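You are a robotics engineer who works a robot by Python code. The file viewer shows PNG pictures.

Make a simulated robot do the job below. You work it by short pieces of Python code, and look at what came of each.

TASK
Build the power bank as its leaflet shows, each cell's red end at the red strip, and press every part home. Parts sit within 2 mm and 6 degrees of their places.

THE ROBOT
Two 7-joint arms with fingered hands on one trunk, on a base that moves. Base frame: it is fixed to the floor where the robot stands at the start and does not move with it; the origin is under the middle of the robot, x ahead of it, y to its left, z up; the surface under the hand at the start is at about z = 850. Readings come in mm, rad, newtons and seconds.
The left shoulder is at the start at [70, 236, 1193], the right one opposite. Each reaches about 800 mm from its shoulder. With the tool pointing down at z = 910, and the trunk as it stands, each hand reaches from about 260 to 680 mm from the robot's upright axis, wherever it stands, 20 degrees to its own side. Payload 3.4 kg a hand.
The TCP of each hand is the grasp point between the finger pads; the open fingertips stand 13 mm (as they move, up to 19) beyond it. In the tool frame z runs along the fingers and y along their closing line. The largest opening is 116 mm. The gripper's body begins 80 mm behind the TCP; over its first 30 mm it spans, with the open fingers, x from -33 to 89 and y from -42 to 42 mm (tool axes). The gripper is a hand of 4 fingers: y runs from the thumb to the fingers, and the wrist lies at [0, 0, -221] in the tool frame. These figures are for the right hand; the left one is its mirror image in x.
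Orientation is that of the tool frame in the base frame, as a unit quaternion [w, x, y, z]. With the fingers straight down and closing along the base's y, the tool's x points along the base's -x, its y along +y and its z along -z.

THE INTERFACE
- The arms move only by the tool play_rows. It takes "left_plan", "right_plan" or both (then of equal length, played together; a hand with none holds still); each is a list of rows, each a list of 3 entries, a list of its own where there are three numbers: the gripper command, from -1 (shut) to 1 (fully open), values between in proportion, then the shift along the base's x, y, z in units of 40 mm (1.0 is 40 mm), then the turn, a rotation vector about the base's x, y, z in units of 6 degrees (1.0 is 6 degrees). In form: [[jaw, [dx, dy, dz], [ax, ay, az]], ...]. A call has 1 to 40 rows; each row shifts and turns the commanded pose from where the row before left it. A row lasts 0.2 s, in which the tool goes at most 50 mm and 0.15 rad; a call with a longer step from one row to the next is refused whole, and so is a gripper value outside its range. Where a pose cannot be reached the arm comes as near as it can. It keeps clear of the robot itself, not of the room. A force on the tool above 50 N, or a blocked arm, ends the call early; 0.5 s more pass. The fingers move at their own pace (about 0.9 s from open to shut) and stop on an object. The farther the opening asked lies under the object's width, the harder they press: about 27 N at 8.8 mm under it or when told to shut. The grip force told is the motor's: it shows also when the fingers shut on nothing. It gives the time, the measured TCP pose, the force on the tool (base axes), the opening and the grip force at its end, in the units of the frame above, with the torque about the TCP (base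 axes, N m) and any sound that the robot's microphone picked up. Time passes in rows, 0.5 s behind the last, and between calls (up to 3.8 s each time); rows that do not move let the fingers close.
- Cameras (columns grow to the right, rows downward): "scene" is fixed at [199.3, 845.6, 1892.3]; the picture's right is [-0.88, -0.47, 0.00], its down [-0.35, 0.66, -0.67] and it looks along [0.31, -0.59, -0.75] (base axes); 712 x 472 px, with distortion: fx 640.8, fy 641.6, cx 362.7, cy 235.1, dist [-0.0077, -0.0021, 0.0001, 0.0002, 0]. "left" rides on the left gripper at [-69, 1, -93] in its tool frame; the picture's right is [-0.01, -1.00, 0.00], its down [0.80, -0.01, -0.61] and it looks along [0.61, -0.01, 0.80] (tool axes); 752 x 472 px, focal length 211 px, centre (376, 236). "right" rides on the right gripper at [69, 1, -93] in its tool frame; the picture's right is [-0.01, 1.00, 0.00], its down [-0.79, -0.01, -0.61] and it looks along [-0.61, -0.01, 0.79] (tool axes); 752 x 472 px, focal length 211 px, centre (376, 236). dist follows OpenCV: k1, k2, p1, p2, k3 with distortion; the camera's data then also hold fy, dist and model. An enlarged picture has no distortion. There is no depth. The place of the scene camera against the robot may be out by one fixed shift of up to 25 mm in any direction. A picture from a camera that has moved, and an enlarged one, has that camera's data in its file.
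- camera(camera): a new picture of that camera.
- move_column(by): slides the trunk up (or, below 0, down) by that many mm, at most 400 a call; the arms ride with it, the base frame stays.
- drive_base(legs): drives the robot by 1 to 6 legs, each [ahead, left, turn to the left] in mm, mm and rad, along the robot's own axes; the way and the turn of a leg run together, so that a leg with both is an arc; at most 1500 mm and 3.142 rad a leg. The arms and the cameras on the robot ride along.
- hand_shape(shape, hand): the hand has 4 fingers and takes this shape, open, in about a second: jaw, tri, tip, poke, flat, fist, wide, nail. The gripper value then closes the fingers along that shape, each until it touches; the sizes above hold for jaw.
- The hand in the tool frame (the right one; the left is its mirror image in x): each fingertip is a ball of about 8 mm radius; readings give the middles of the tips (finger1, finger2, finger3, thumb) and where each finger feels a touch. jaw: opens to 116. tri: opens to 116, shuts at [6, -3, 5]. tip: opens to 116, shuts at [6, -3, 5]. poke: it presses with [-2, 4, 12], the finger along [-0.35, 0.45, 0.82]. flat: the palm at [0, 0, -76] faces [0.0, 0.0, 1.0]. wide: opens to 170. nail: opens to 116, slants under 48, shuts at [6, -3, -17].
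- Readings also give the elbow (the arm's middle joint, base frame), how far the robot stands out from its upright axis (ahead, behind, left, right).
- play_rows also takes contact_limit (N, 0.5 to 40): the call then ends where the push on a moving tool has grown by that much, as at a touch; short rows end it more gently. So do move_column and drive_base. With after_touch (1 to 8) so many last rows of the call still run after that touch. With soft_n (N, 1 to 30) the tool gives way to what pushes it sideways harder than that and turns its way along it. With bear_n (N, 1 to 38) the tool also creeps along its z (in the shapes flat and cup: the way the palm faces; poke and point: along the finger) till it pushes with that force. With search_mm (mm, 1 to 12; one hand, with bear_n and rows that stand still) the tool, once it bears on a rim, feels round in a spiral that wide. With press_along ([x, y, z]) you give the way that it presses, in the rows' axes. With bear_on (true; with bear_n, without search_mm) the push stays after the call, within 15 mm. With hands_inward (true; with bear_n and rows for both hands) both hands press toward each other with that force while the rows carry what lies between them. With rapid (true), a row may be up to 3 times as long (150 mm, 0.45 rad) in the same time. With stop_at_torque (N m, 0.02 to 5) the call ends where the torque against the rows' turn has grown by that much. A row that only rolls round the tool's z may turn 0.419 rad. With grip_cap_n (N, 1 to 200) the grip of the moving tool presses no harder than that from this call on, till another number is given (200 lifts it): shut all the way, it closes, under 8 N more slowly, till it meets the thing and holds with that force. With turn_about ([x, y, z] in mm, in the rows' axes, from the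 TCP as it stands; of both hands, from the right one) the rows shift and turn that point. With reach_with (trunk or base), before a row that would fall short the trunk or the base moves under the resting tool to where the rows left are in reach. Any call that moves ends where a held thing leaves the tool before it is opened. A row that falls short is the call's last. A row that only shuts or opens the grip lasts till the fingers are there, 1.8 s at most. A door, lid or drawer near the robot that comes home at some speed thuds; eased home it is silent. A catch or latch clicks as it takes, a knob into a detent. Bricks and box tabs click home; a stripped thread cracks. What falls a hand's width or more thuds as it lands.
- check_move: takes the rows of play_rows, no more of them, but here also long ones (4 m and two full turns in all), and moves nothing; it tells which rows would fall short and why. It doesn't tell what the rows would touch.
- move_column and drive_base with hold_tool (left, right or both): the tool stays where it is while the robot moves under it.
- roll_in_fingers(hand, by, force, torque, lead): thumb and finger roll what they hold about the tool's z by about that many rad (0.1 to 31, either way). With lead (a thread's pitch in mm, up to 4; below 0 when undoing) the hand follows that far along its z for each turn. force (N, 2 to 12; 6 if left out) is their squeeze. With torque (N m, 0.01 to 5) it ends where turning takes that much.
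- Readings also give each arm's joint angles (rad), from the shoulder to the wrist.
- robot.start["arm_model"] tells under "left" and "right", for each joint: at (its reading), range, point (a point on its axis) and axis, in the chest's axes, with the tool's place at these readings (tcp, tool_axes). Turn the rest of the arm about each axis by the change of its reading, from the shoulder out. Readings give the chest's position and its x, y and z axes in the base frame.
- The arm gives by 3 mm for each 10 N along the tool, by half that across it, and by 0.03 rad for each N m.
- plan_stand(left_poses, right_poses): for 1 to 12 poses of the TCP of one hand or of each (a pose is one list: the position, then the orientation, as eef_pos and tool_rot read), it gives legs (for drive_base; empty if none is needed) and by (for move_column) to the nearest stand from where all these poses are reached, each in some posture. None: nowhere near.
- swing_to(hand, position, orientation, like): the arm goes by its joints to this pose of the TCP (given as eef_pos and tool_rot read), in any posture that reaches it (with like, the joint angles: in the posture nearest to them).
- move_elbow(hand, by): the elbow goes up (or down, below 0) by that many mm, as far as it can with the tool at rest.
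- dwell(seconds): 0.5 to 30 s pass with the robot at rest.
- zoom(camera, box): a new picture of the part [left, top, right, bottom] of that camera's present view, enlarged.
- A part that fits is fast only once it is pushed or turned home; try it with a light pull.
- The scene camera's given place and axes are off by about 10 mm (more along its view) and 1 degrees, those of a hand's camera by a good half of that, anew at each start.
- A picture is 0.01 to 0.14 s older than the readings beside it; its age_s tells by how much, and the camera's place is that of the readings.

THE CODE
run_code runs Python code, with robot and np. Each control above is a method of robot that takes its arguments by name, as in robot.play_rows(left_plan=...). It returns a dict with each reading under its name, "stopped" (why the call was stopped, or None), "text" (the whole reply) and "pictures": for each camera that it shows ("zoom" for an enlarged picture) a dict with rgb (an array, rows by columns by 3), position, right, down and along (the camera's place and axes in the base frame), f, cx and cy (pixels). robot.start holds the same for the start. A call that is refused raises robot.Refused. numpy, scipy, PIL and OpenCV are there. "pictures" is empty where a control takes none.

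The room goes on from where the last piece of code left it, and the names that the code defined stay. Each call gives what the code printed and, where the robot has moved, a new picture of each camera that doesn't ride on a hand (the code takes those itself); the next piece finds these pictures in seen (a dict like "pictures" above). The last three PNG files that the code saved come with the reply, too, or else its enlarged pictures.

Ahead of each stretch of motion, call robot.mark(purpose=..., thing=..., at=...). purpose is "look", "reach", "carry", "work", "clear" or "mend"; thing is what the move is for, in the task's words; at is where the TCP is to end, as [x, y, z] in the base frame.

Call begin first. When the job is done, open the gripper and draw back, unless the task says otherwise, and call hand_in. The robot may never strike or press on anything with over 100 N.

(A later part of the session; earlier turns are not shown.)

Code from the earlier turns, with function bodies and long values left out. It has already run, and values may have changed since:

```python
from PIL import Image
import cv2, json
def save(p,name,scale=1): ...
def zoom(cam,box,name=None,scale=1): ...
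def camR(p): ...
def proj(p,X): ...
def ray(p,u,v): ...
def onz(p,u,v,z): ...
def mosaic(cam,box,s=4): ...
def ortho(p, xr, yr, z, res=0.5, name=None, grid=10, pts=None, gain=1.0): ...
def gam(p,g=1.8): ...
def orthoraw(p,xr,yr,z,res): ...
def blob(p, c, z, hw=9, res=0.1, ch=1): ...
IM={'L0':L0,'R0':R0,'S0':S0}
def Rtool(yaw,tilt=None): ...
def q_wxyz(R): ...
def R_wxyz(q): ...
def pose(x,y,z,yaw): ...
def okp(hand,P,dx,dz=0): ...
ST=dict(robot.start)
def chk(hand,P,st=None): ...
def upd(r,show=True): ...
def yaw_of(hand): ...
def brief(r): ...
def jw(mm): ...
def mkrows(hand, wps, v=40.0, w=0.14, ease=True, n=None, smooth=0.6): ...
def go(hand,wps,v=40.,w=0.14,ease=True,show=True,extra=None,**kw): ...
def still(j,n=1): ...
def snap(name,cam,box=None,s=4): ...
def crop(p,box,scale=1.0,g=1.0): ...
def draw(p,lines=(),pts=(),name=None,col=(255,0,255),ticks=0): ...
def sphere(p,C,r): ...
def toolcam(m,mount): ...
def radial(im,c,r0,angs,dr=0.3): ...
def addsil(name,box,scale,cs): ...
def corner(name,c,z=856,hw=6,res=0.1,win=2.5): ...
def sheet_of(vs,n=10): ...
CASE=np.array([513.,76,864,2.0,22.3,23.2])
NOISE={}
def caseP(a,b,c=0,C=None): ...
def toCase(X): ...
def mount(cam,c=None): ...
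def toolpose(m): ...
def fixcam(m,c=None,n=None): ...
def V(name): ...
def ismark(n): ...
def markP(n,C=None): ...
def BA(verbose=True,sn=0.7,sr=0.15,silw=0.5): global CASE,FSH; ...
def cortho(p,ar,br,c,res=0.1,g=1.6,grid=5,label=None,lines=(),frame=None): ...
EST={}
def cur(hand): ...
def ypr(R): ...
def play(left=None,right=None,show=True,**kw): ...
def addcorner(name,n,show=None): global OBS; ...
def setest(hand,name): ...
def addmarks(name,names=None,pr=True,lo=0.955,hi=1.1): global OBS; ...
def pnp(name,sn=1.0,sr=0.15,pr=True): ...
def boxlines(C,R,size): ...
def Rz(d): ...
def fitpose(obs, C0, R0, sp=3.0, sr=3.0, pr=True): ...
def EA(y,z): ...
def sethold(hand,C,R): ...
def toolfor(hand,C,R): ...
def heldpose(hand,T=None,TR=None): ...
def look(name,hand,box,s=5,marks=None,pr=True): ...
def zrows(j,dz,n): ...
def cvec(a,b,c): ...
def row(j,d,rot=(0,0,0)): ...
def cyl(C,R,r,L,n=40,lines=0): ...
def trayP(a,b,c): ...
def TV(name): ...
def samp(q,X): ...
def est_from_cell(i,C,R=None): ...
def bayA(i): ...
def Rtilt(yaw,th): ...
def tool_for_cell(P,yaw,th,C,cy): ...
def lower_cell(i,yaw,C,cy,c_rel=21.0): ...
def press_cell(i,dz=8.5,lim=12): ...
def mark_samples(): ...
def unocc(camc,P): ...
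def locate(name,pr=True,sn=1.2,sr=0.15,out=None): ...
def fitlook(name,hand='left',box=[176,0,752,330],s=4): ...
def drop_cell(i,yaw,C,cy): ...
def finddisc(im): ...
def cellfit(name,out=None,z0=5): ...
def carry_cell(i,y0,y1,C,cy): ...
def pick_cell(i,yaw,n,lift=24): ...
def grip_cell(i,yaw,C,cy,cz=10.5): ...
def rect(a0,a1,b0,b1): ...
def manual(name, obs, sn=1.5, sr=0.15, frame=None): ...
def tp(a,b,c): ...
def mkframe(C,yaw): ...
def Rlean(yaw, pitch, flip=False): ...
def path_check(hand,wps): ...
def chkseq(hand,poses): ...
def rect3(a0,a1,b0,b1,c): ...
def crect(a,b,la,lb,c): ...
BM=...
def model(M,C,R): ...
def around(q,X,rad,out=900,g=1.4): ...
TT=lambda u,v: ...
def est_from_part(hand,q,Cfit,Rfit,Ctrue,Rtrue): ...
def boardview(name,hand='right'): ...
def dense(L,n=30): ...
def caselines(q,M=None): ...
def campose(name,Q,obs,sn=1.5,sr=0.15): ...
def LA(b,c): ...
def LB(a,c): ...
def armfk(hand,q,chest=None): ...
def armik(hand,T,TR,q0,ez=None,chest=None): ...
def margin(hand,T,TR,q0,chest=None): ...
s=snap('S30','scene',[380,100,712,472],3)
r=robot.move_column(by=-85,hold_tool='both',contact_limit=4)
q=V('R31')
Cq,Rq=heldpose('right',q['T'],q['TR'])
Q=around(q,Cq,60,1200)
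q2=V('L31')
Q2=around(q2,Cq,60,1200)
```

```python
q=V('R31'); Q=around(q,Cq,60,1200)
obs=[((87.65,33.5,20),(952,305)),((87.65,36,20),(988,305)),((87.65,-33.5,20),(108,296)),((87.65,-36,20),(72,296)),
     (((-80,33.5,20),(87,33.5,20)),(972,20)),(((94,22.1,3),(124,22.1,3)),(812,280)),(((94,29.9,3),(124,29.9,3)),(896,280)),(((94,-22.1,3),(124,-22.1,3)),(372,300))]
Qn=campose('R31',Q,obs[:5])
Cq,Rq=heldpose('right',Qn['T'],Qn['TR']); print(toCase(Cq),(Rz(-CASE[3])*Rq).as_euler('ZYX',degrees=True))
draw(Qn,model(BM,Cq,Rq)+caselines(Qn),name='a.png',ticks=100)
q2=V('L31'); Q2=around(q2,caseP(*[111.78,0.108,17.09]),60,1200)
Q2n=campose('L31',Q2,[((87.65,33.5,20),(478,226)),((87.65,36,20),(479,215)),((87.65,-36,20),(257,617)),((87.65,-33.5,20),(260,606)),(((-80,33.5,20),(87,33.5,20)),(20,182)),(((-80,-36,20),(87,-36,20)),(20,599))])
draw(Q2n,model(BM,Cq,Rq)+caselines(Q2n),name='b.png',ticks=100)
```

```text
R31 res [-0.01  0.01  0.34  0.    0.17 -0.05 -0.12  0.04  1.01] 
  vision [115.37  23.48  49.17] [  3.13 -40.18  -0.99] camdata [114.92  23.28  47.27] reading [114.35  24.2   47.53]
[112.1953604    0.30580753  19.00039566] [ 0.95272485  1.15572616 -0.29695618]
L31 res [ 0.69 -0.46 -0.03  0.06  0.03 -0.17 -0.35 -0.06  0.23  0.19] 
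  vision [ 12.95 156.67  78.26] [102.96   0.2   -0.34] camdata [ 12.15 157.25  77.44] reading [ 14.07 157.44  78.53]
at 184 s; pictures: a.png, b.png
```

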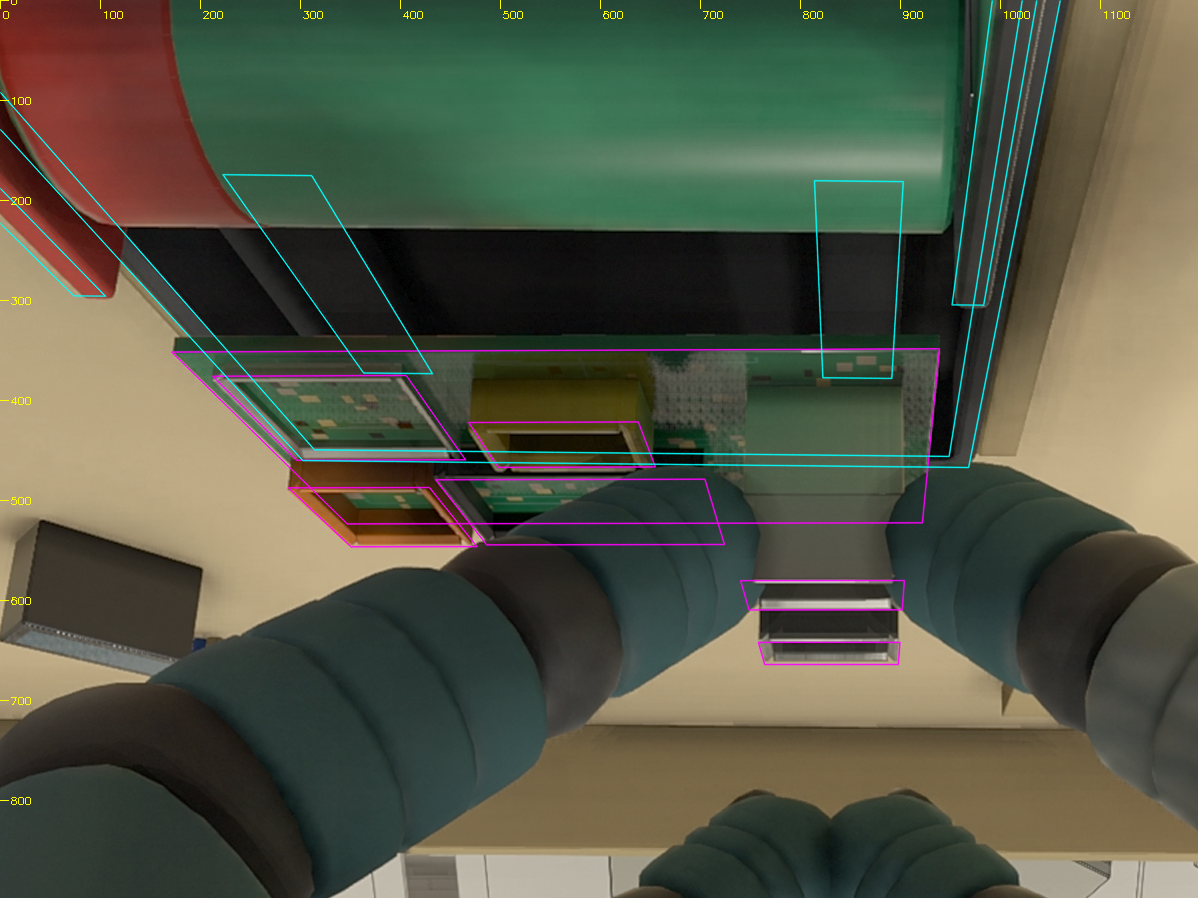

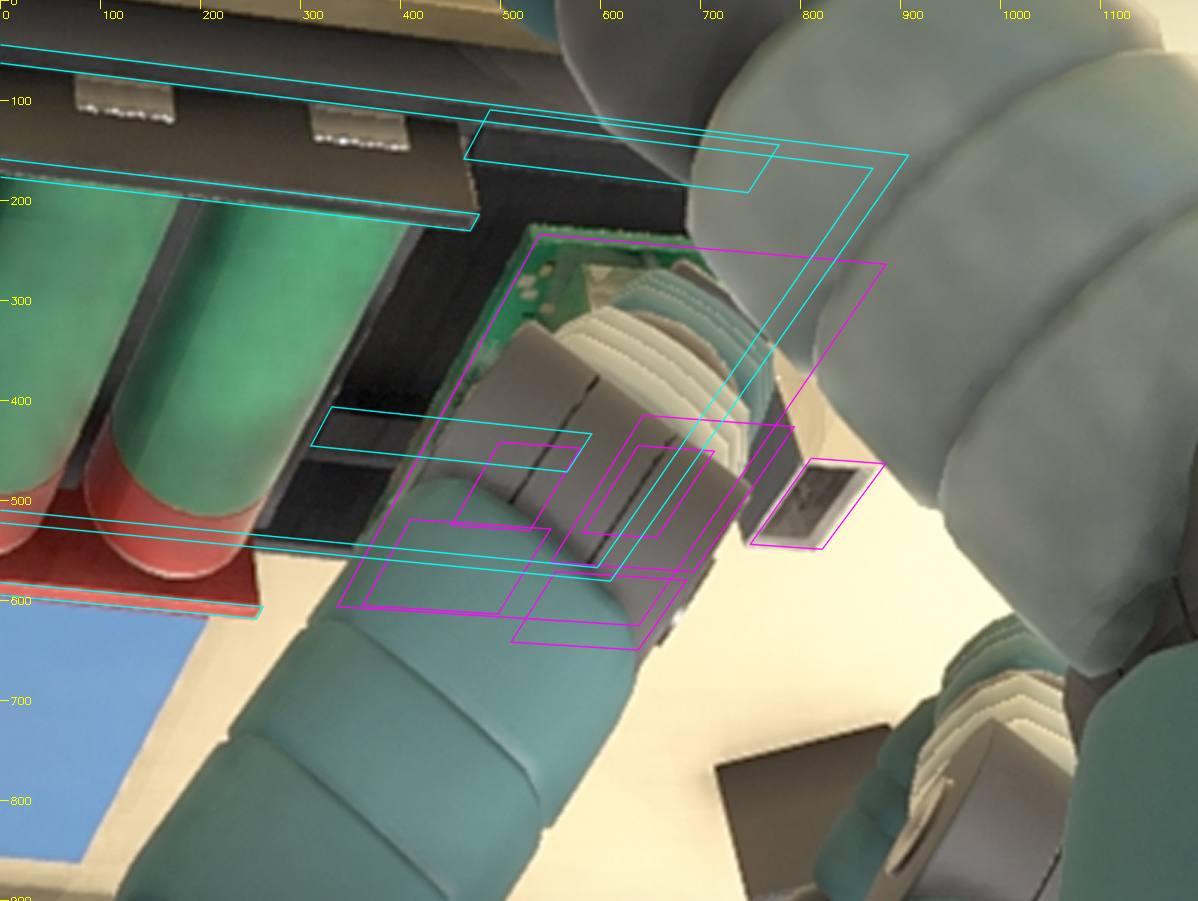

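```python
EST['right']=(caseP(115.0,23.4,48.5),Qn['TR'])
T,TR=toolfor('right',caseP(109.2,0,14),Rz(CASE[3]))
r=go('right',[(T,TR,None)],v=6,contact_limit=3)
snap('R32','right'); snap('L32','left')
q=V('R32'); Cq,Rq=heldpose('right',q['T'],q['TR']); print(toCase(Cq),toCase(q['T']),ypr(q['TR']))
Q=around(q,caseP(109,0,12),60,1200); draw(Q,model(BM,Cq,Rq)+caselines(Q),name='a.png',ticks=100)
q2=V('L32'); Q2=around(q2,caseP(109,0,12),60,1200); draw(Q2,model(BM,Cq,Rq)+caselines(Q2),name='b.png',ticks=100)
```

```text
t=185.3 stopped=None
  right pos [623.2, 106.4, 904.4] ypr [  1.6  -41.11  -0.36] F [0.0, 0.3, -1.3] M [0.0, 0.02, 0.01] open 7.1 grip 6.3 elbow [478.5, -189.7, 986.9]
  * right_touch : [[19.5, 7.1, 4.0], None, None, [18.0, -7.5, 4.7]]
  * right joints allow a turn about the tool's z of : [0.0, -6.283]
  est right [623.4 106.2 905.8] case [112.1  23.   44.4] reading in case [111.9  23.2  42.9]
[108.9107452    1.03878795  13.08777093] [112.00320159  23.87667375  43.51912506] [  1.62922539 -41.14609584  -0.31736338]
at 185 s; pictures: scene, a.png, b.png
```

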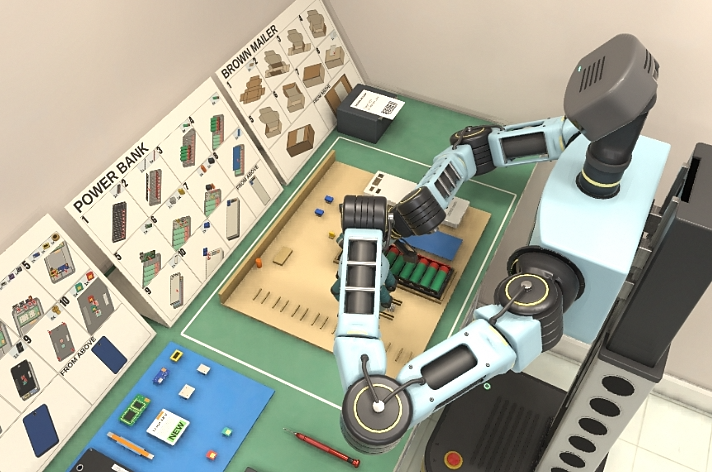

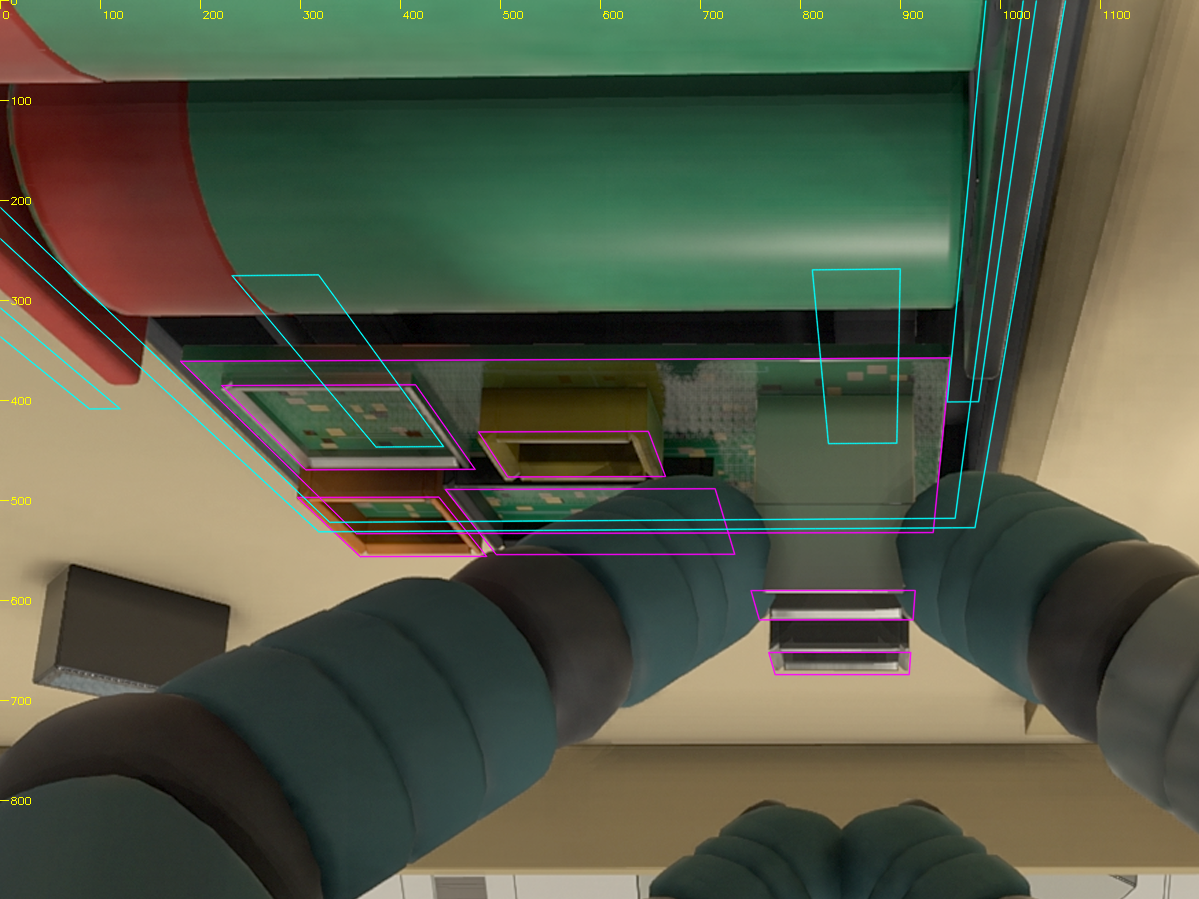

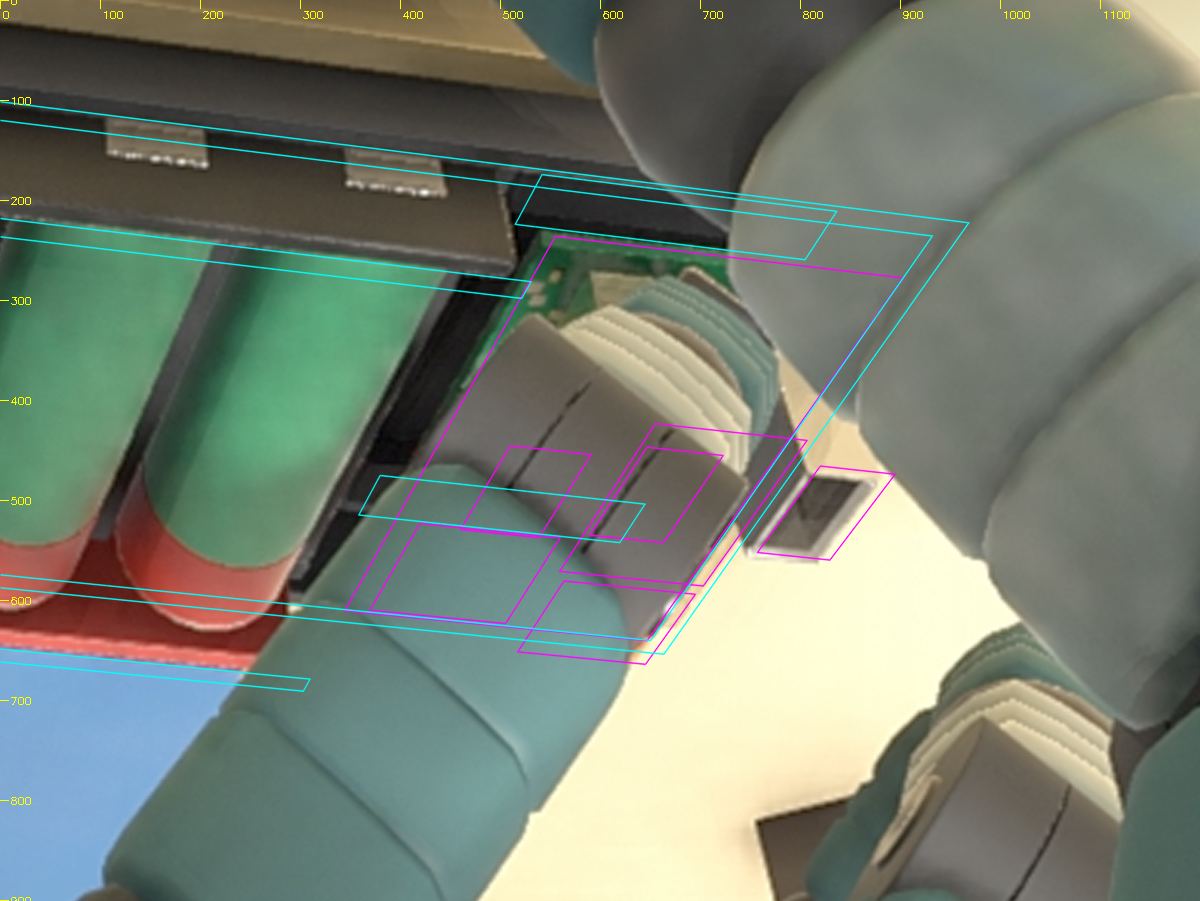

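```python
Qn=campose('R32',Q,[((87.65,33.5,20),(965,379)),((87.65,36,20),(998,379)),((87.65,-33.5,20),(136,384)),((87.65,-36,20),(106,384)),(((-80,33.5,20),(87,33.5,20)),(995,20)),(((-80,-36,20),(87,-36,20)),(2,290))])
Cq,Rq=heldpose('right',Qn['T'],Qn['TR']); print(toCase(Cq),(Rz(-CASE[3])*Rq).as_euler('ZYX',degrees=True))
Q2n=campose('L32',Q2,[((87.65,33.5,20),(507,277)),((87.65,36,20),(514,264)),(((-80,33.5,20),(87,33.5,20)),(20,220)),(((-80,-36,20),(87,-36,20)),(20,650)),(((87.65,-33.5,10),(87.65,-33.5,20)),(289,600))])
draw(Qn,model(BM,Cq,Rq)+caselines(Qn),name='a.png',ticks=100)
draw(Q2n,model(BM,Cq,Rq)+caselines(Q2n),name='b.png',ticks=100)
```

```text
R32 res [ 0.03  0.04  0.17  0.06 -0.06  0.02 -0.03 -0.    0.61 -0.23] 
  vision [112.43  22.55  45.34] [  1.73 -41.11  -0.49] camdata [112.    23.88  43.52] reading [111.92  23.18  42.93]
[109.31252563  -0.35902259  14.9581106 ] [-0.11882346  0.22699086  0.08391302]
L32 res [ 0.08 -0.17 -0.11  0.17 -0.08  0.07 -0.01] 
  vision [ 13.95 155.88  78.31] [ 1.0291e+02 -2.0000e-02 -2.0000e-02] camdata [ 12.25 157.24  77.35] reading [ 14.07 157.44  78.43]
at 185 s; pictures: a.png, b.png
```

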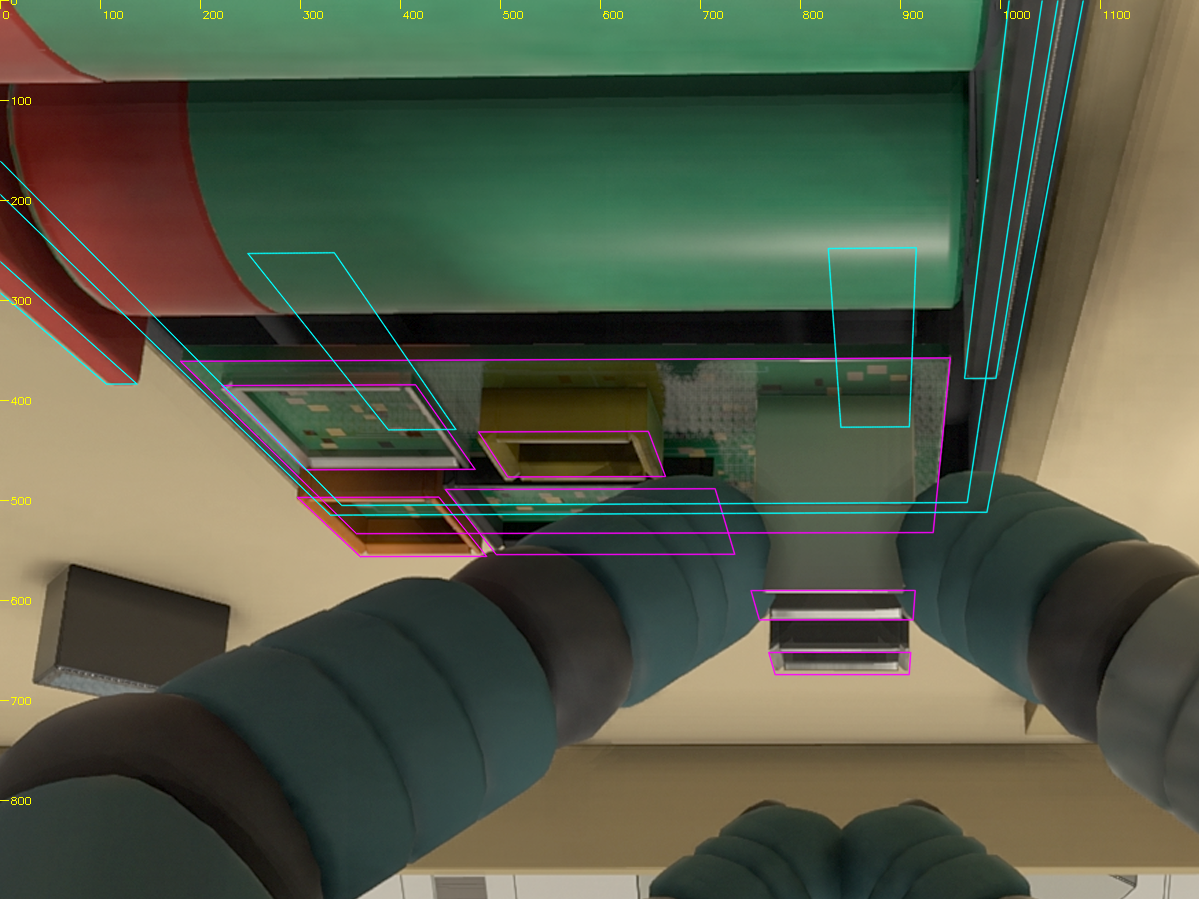

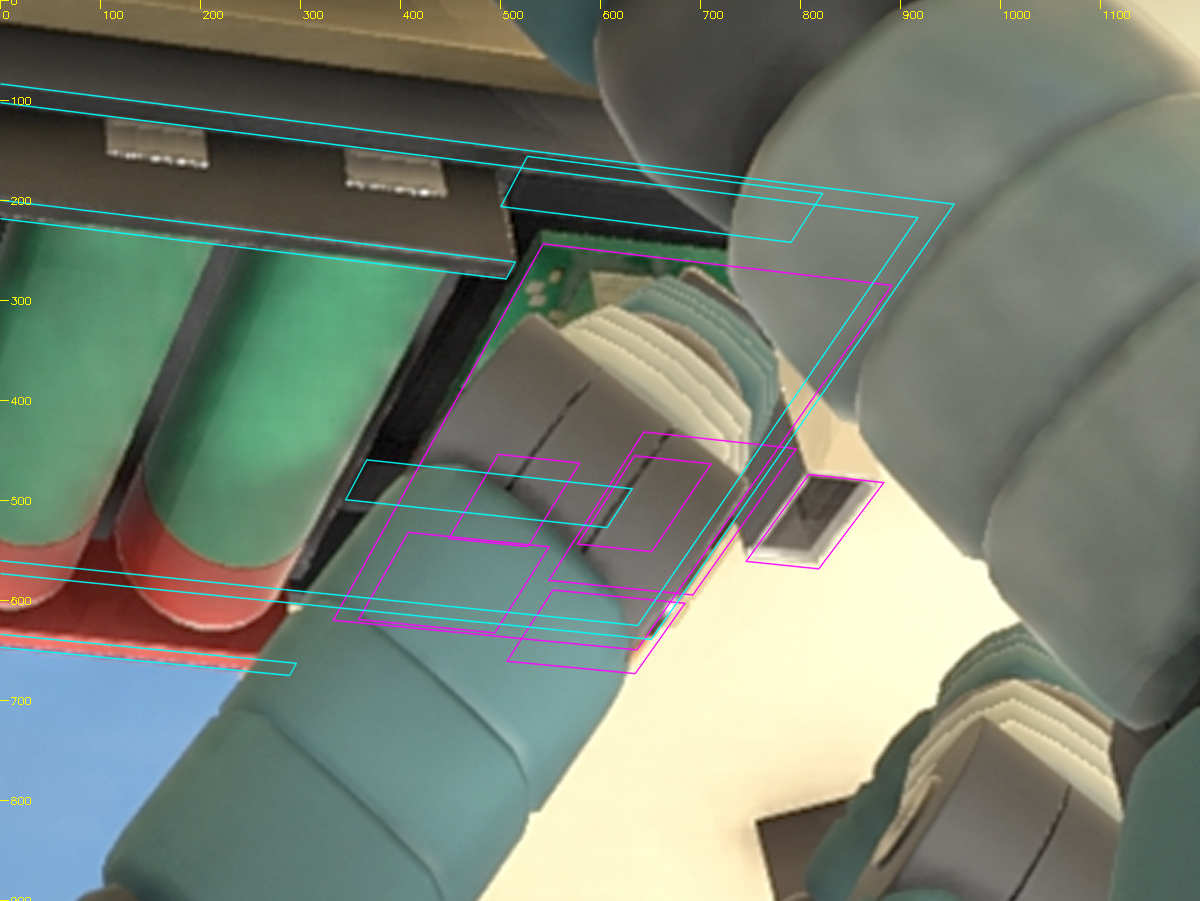

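```python
robot.mark(purpose='work',thing='circuit board',at=[float(x) for x in cur('right')[0]+[0,0,-10.5]])
d=cvec(-0.1,0.2,-5) if True else None
print(d)
rows=[row(-1,d)]+zrows(-1,-3,1)+zrows(-1,-5,4)
r=play(right=rows,contact_limit=4)
print(r.get('heard'))
snap('R33','right'); snap('L33','left')
q=V('R33'); Cq,Rq=heldpose('right',q['T'],q['TR']); print(toCase(Cq),toCase(q['T']),ypr(q['TR']))
Q=around(q,caseP(109,0,8),60,1200); draw(Q,model(BM,Cq,Rq)+caselines(Q),name='a.png',ticks=100)
NOISE['L33']=NOISE['L32']; q2=V('L33'); Q2=around(q2,caseP(109,0,12),60,1200); draw(Q2,model(BM,caseP(109.2,0,4.6),Rz(CASE[3]))+caselines(Q2),name='b.png',ticks=100)
```

```text
[-0.1066551   0.19653165 -5.        ]
t=187.0 stopped=stopped in row 6 (right hand): the force on the tool changed by as much as was asked; the commanded pose now lies on the row's line, as far along as the tool got
  right pos [622.7, 106.5, 894.9] ypr [  1.46 -41.22  -0.3 ] F [-0.5, 0.7, 1.8] M [0.0, 0.0, 0.02] open 7.4 grip 10.2 elbow [474.5, -189.8, 980.9]
  * right_touch : [[18.2, 6.4, 4.3], None, None, [18.1, -6.4, 4.1]]
  * right joints allow a turn about the tool's z of : [0.0, -6.283]
  * stopped in row 6 (right hand) : the force on the tool changed by as much as was asked; the commanded pose now lies on the row's line, as far along as the tool got
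  est right [622.7 106.5 894.9] case [111.4  23.3  33.4] reading in case [111.4  23.3  33.4]
None
[109.2417153    0.75805224   3.35680504] [112.31201859  23.57520001  33.80595337] [  1.59111612 -41.19067712  -0.26574118]
at 187 s; pictures: scene, a.png, b.png
```

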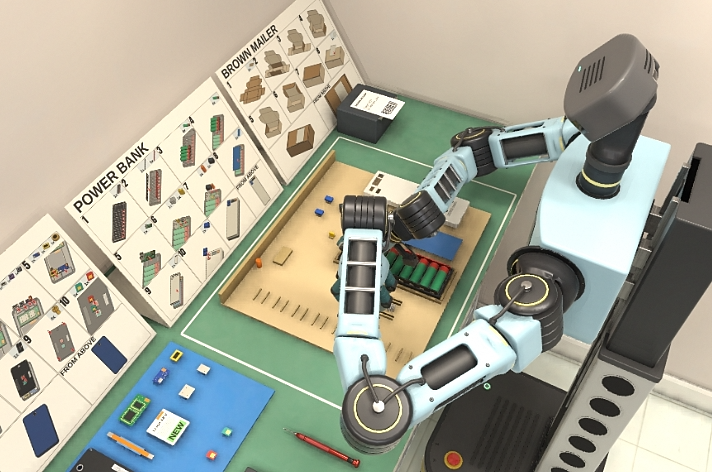

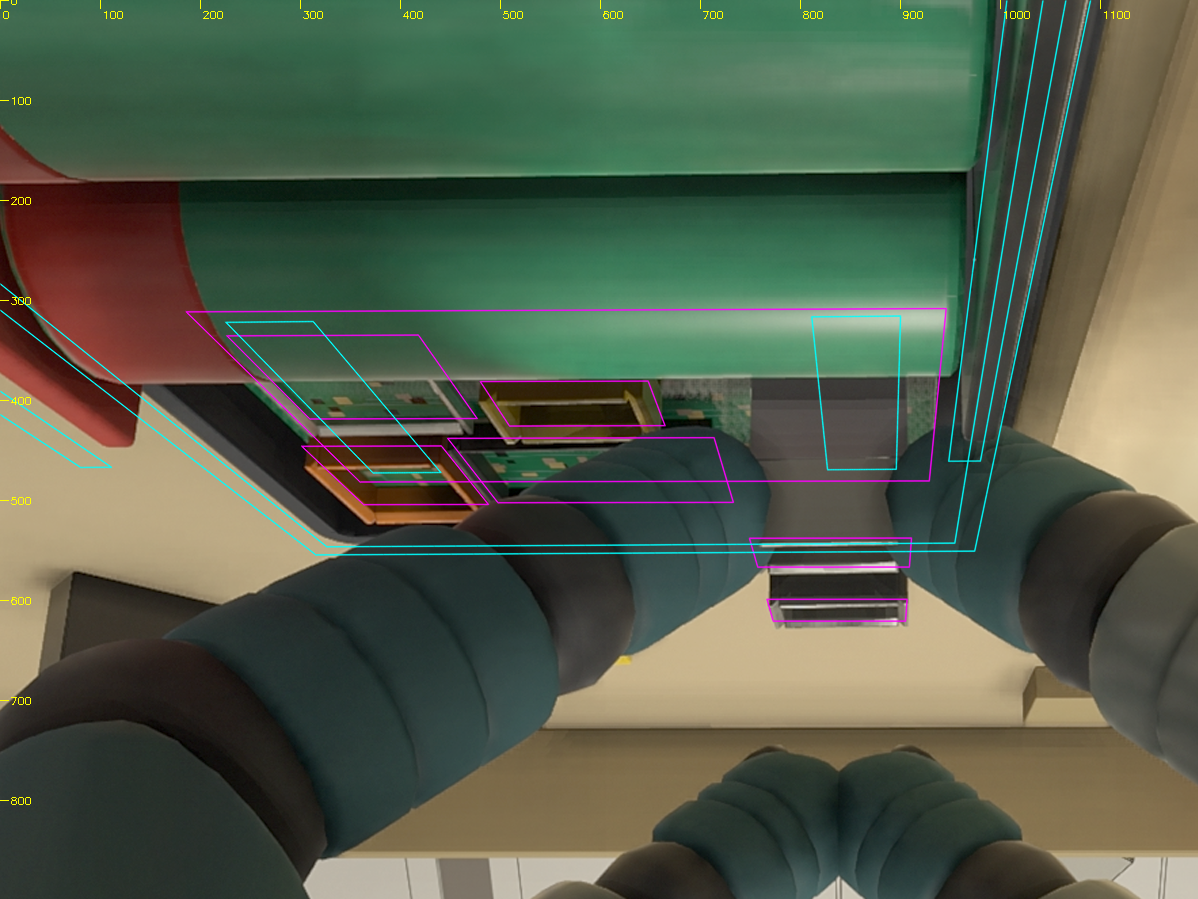

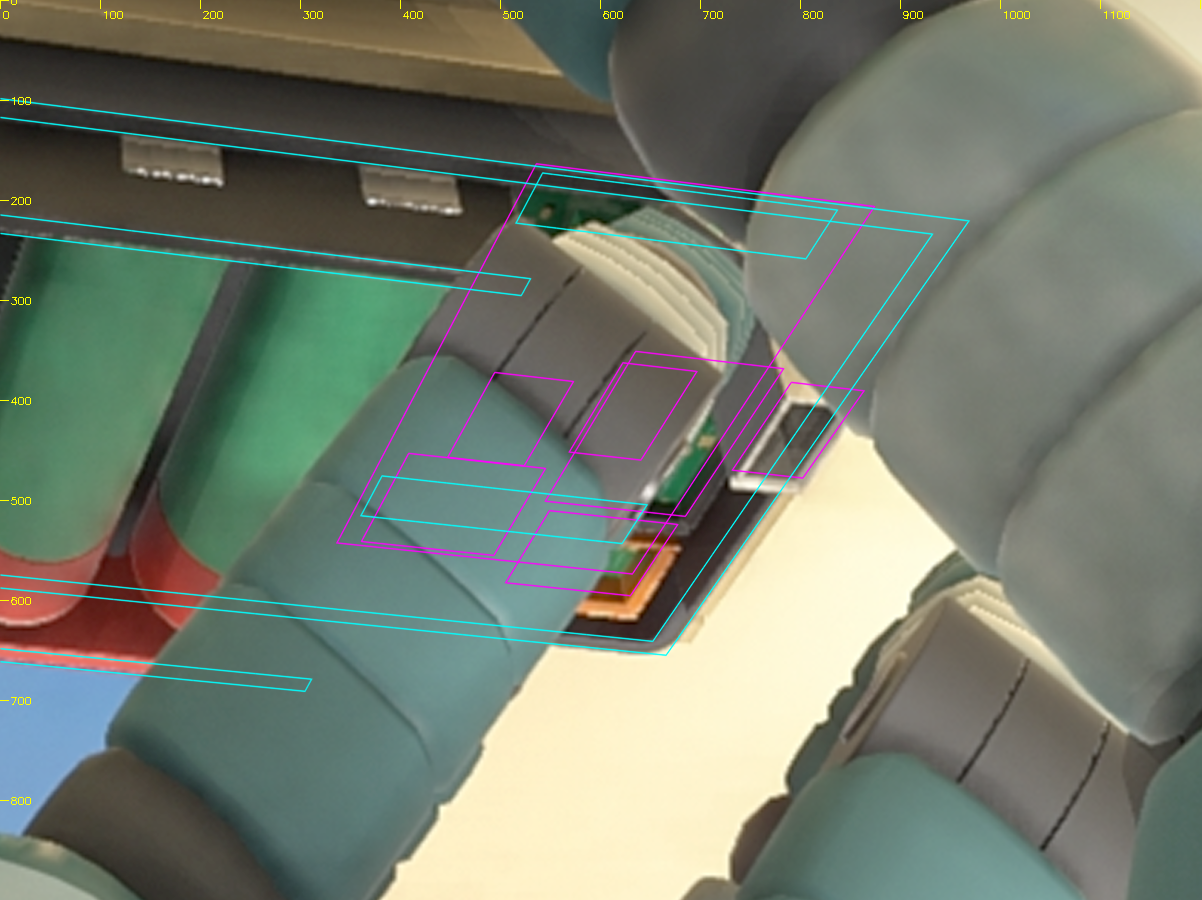

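```python
Qn=campose('R33',Q,[((87.65,-33.5,20),(133,446)),((87.65,-36,20),(102,446)),(((-80,33.5,20),(87,33.5,20)),(1022,20)),(((-80,33.5,20),(87,33.5,20)),(968,400)),(((-80,36,20),(87,36,20)),(1003,400)),(((-80,-36,20),(87,-36,20)),(2,372)),(((131.2,-30,10.1),(131.2,30,10.1)),(380,546))])
Q2n=campose('L33',Q2,[(((-80,33.5,20),(87,33.5,20)),(20,233)),(((-80,33.5,20),(87,33.5,20)),(430,283)),(((-80,-36,20),(87,-36,20)),(20,663)),(((87.65,36,10),(87.65,36,20)),(515,205)),(((131.2,-30,10.1),(131.2,30,10.1)),(745,535)),(((100,-39.2,10.1),(120,-39.2,10.1)),(590,650))])
print(BM)
draw(crop(Qn,[200,350,1000,700],1.6,1.3),name='a.png',ticks=100)
draw(crop(Q2n,[480,150,900,680],2.2,1.2),name='b.png',ticks=100)
```

```text
R33 res [-0.01 -0.02 -0.04 -0.04  0.05  0.04 -0.07 -0.17  0.45] 
  vision [111.93  22.4   35.7 ] [  1.59 -40.86  -0.29] camdata [112.31  23.58  33.81] reading [111.42  23.3   33.43]
L33 res [-0.04 -0.04  0.03 -0.09 -0.15  0.19] 
  vision [ 13.49 155.61  78.41] [ 1.0315e+02 -6.0000e-02 -2.0000e-02] camdata [ 12.17 157.33  77.26] reading [ 13.37 157.67  78.03]
[array([[-17., -33.,   0.],
       [ 17., -33.,   0.],
       [ 17.,  33.,   0.],
       [-17.,  33.,   0.],
       [-17., -33.,   0.]]), array([[ 4.5, 15.9, 18.7],
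       [11.5, 15.9, 18.7],
       [11.5, 30.1, 18.7],
       [ 4.5, 30.1, 18.7],
       [ 4.5, 15.9, 18.7]]), array([[-11.5,  15.9,  18.7],
       [ -4.5,  15.9,  18.7],
       [ -4.5,  30.1,  18.7],
       [-11.5,  30.1,  18.7],
       [-11.5,  15.9,  18.7]]), array([[-13.1,  -8.3,   4.5],
       [ -4.9,  -8.3,   4.5],
       [ -4.9,   6.7,   4.5],
       [-13.1,   6.7,   4.5],
       [-13.1,  -8.3,   4.5]]), array([[-15.2, -30.3,   1.2],
       [ -0.2, -30.3,   1.2],
       [ -0.2, -13.3,   1.2],
       [-15.2, -13.3,   1.2],
       [-15.2, -30.3,   1.2]]), array([[  0.5, -16.4,   3. ],
       [ 16.1, -16.4,   3. ],
       [ 16.1,  10.6,   3. ],
       [  0.5,  10.6,   3. ],
       [  0.5, -16.4,   3. ]]), array([[  1.15, -31.55,   3.5 ],
       [ 15.45, -31.55,   3.5 ],
       [ 15.45, -17.25,   3.5 ],
       [  1.15, -17.25,   3.5 ],
       [  1.15, -31.55,   3.5 ]])]
at 187 s; pictures: a.png, b.png
```

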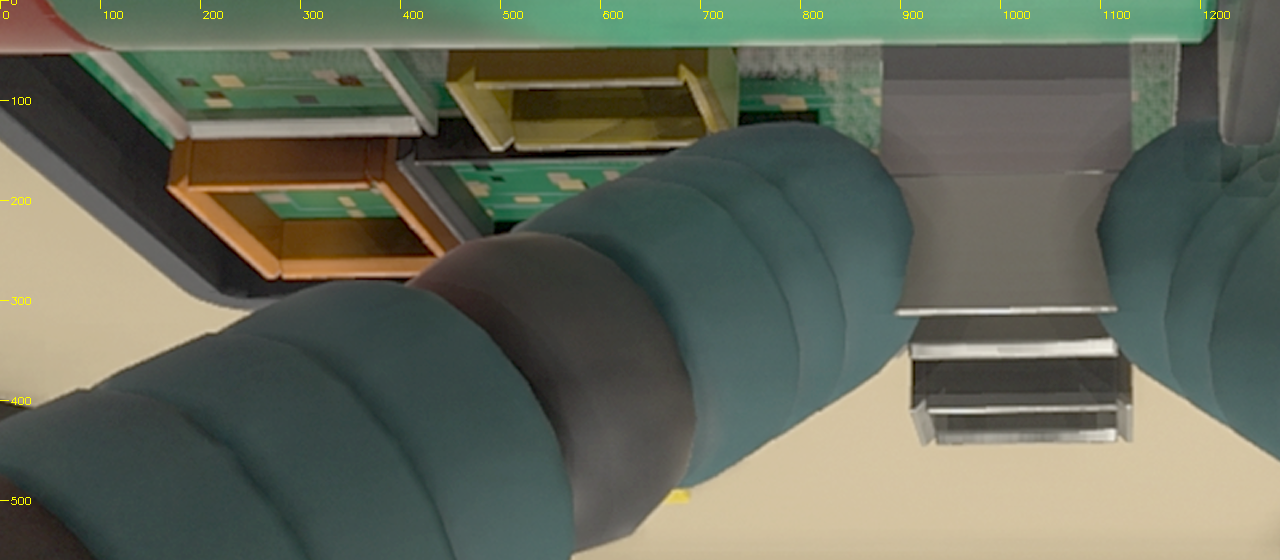

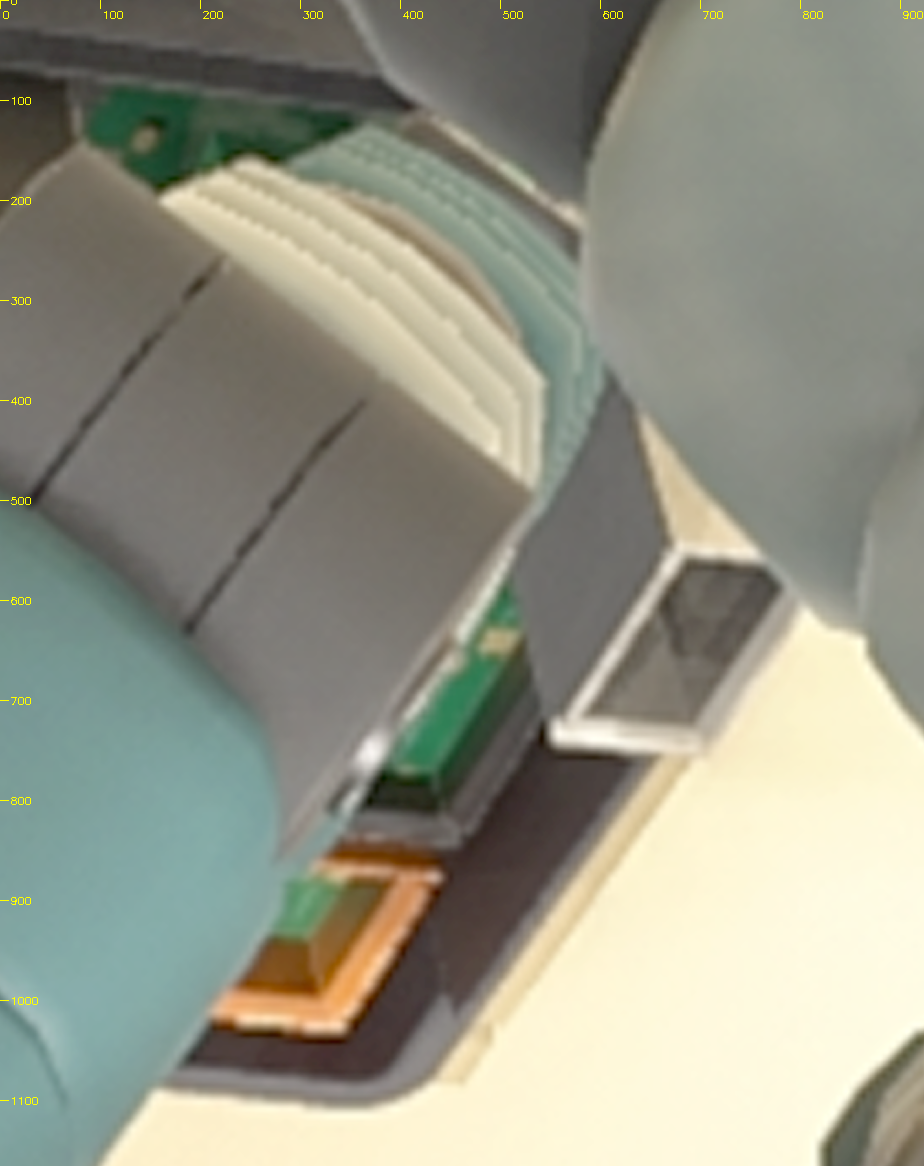

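```python
A=crop(Qn,[200,350,1000,700],1.6,1.3); B=crop(Q2n,[480,150,900,680],2.2,1.2)
obs=[(A,(11.5,15.9,18.7),(920,444)),(A,(11.5,30.1,18.7),(1133,442)),(A,(4.5,30.1,18.7),(1134,403)),(A,(4.5,15.9,18.7),(910,405)),
 (A,(15.45,-31.55,3.5),(272,281)),(A,(1.15,-31.55,3.5),(166,184)),(A,(-13.1,-8.3,4.5),(445,80)),(A,(-0.2,-30.3,1.2),(180,140)),(A,(-0.2,-13.3,1.2),(437,136)),
 (B,(4.5,15.9,18.7),(545,747)),(B,(11.5,15.9,18.7),(705,760)),(B,(4.5,30.1,18.7),(672,540)),(B,(15.45,-31.55,3.5),(350,1037)),(B,(15.45,-17.25,3.5),(448,870)),(B,(16.1,-16.4,3),(460,848))]
C,R=fitpose(obs,caseP(109.2,0,5),Rz(CASE[3]))
draw(A,model(BM,C,R)+caselines(A),name='a.png');draw(B,model(BM,C,R)+caselines(B),name='b.png')
```

```text
pos(case) [109.43  -0.8    6.23] ypr(case) [ 1.3  -0.64 -0.85] sd [0.12 0.07 0.09 0.12 0.39 0.17]
 res [-0.05 -0.15  0.01  0.09  0.08 -0.06  0.11 -0.31  0.14  0.05 -0.09 -0.21
  0.16  0.37  0.04 -0.24 -0.32  0.07 -0.09  0.3   0.02  0.13  0.09 -0.06
  0.13  0.28  0.09  0.01 -0.13 -0.14]
at 187 s; pictures: a.png, b.png
```

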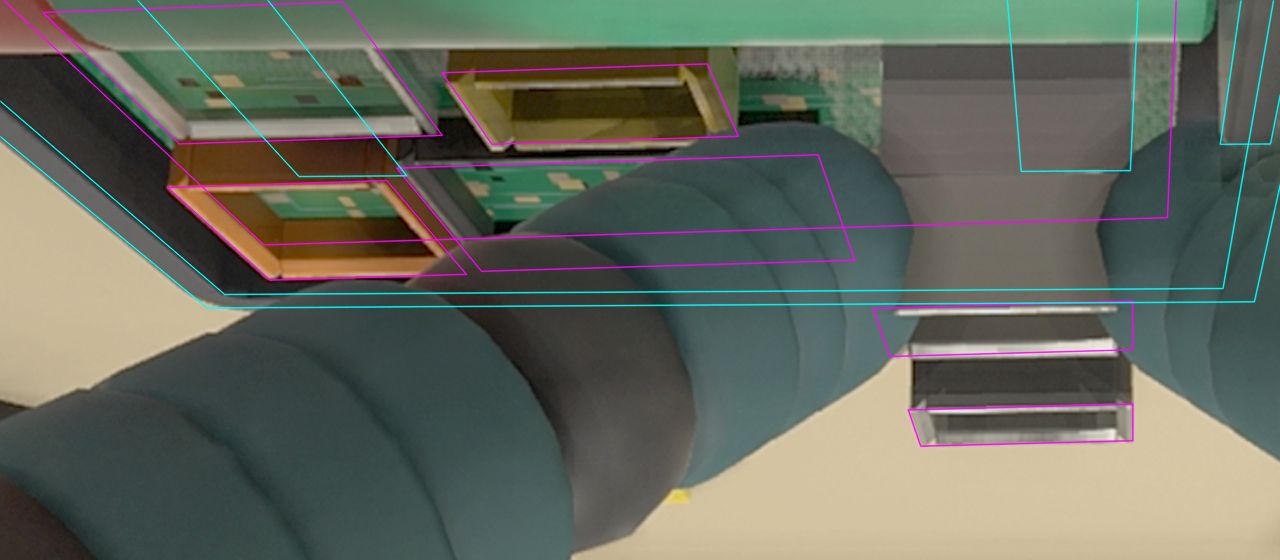

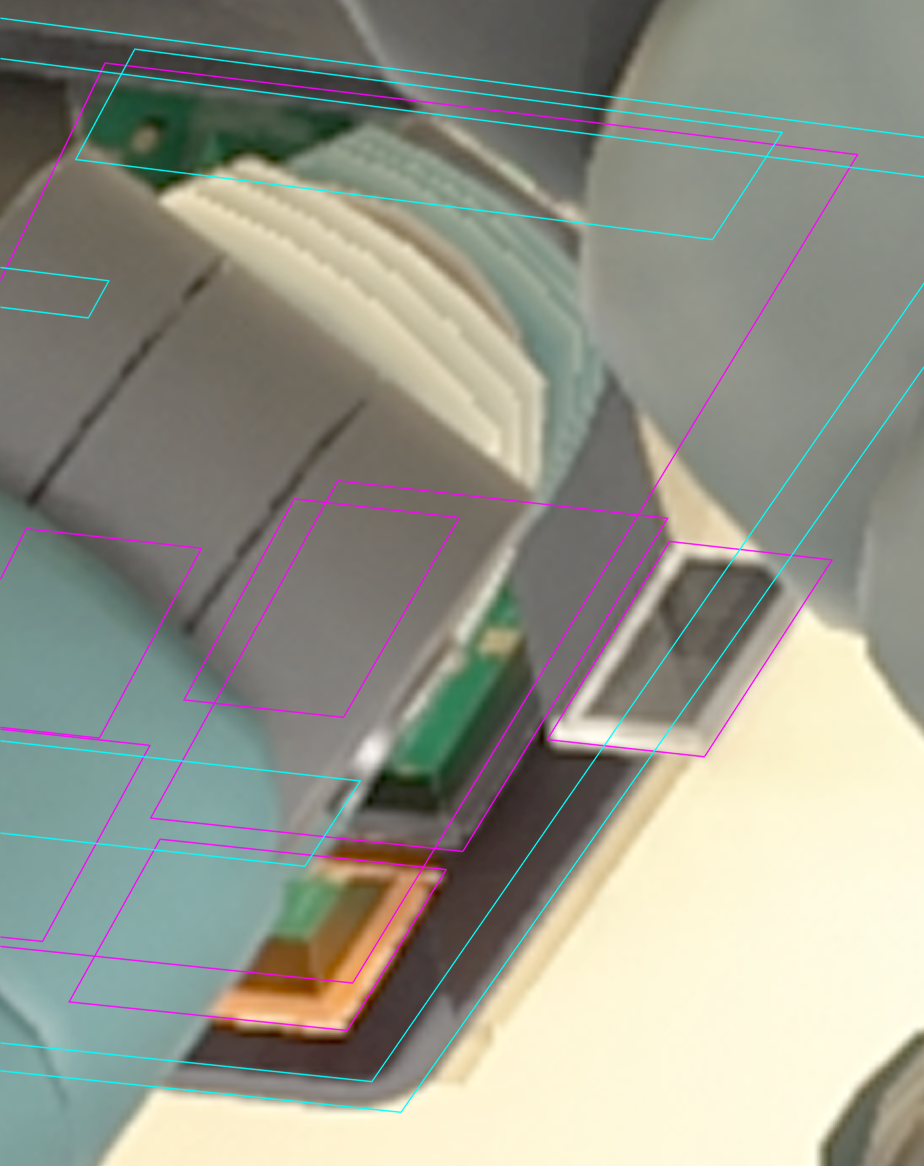

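```python
r=play(right=[row(-1,cvec(0,0.3,-1))]+zrows(-1,-4,4),contact_limit=7)
print(r.get('heard'))
```

```text
t=188.6 stopped=stopped in row 5 (right hand): the force on the tool changed by as much as was asked; the commanded pose now lies on the row's line, as far along as the tool got
  right pos [622.7, 105.8, 895.2] ypr [  1.46 -41.22  -0.3 ] F [0.5, 1.0, 0.0] M [0.02, 0.01, -0.01] open 7.9 grip 14.5 elbow [474.5, -189.8, 980.9]
  * right_touch : [[18.8, 7.1, 3.7], None, None, [19.8, -6.7, 4.4]]
  * right joints allow a turn about the tool's z of : [0.0, -6.283]
  * heard : snap
  * stopped in row 5 (right hand) : the force on the tool changed by as much as was asked; the commanded pose now lies on the row's line, as far along as the tool got
  est right [622.7 105.8 895.2] case [111.4  22.6  33.7] reading in case [111.4  22.6  33.7]
snap
at 189 s; pictures: scene
```

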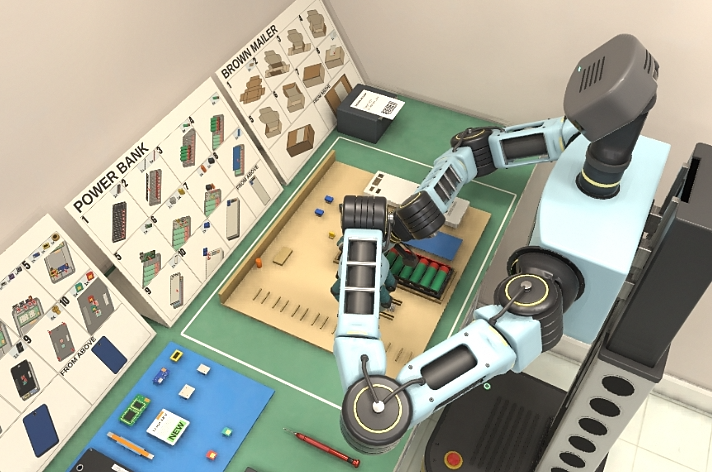

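```python
print([k for k in IM if k[0] in 'RSH'])
ims=[]
for n in ['R0','R1','R20','R21','R22','R23','R24','R25']:
    if n not in IM: continue
    q=V(n); X=np.array([687,66,865.])
    uv=proj(q,X); H,W=q['rgb'].shape[:2]
    if 0<uv[0]<W and 0<uv[1]<H and (X-q['position'])@q['along']>0:
        im=draw(around(q,X,22,480,1.2),pts=[X]); cv2.putText(im,n+' %s'%np.round(toCase(q['position'])),(5,15),0,0.5,(255,0,0)); ims.append(cv2.resize(im,(480,360)))
while len(ims)%3: ims.append(np.zeros_like(ims[0]))
Image.fromarray(np.vstack([np.hstack(ims[i:i+3]) for i in range(0,len(ims),3)])).save('a.png')
```

```text
['R0', 'S0', 'R0f', 'R1', 'R1f', 'S1', 'R1z', 'R1s', 'R3', 'R4', 'R5', 'R6', 'S2', 'H1', 'H2', 'H3', 'R20', 'R20z', 'H4', 'H5', 'H6', 'H7', 'S3', 'R21', 'S4', 'R21z', 'R22', 'R23', 'S5', 'R24', 'R25', 'R26', 'R30', 'S30', 'R31', 'R32', 'R33']
at 189 s; pictures: a.png
```

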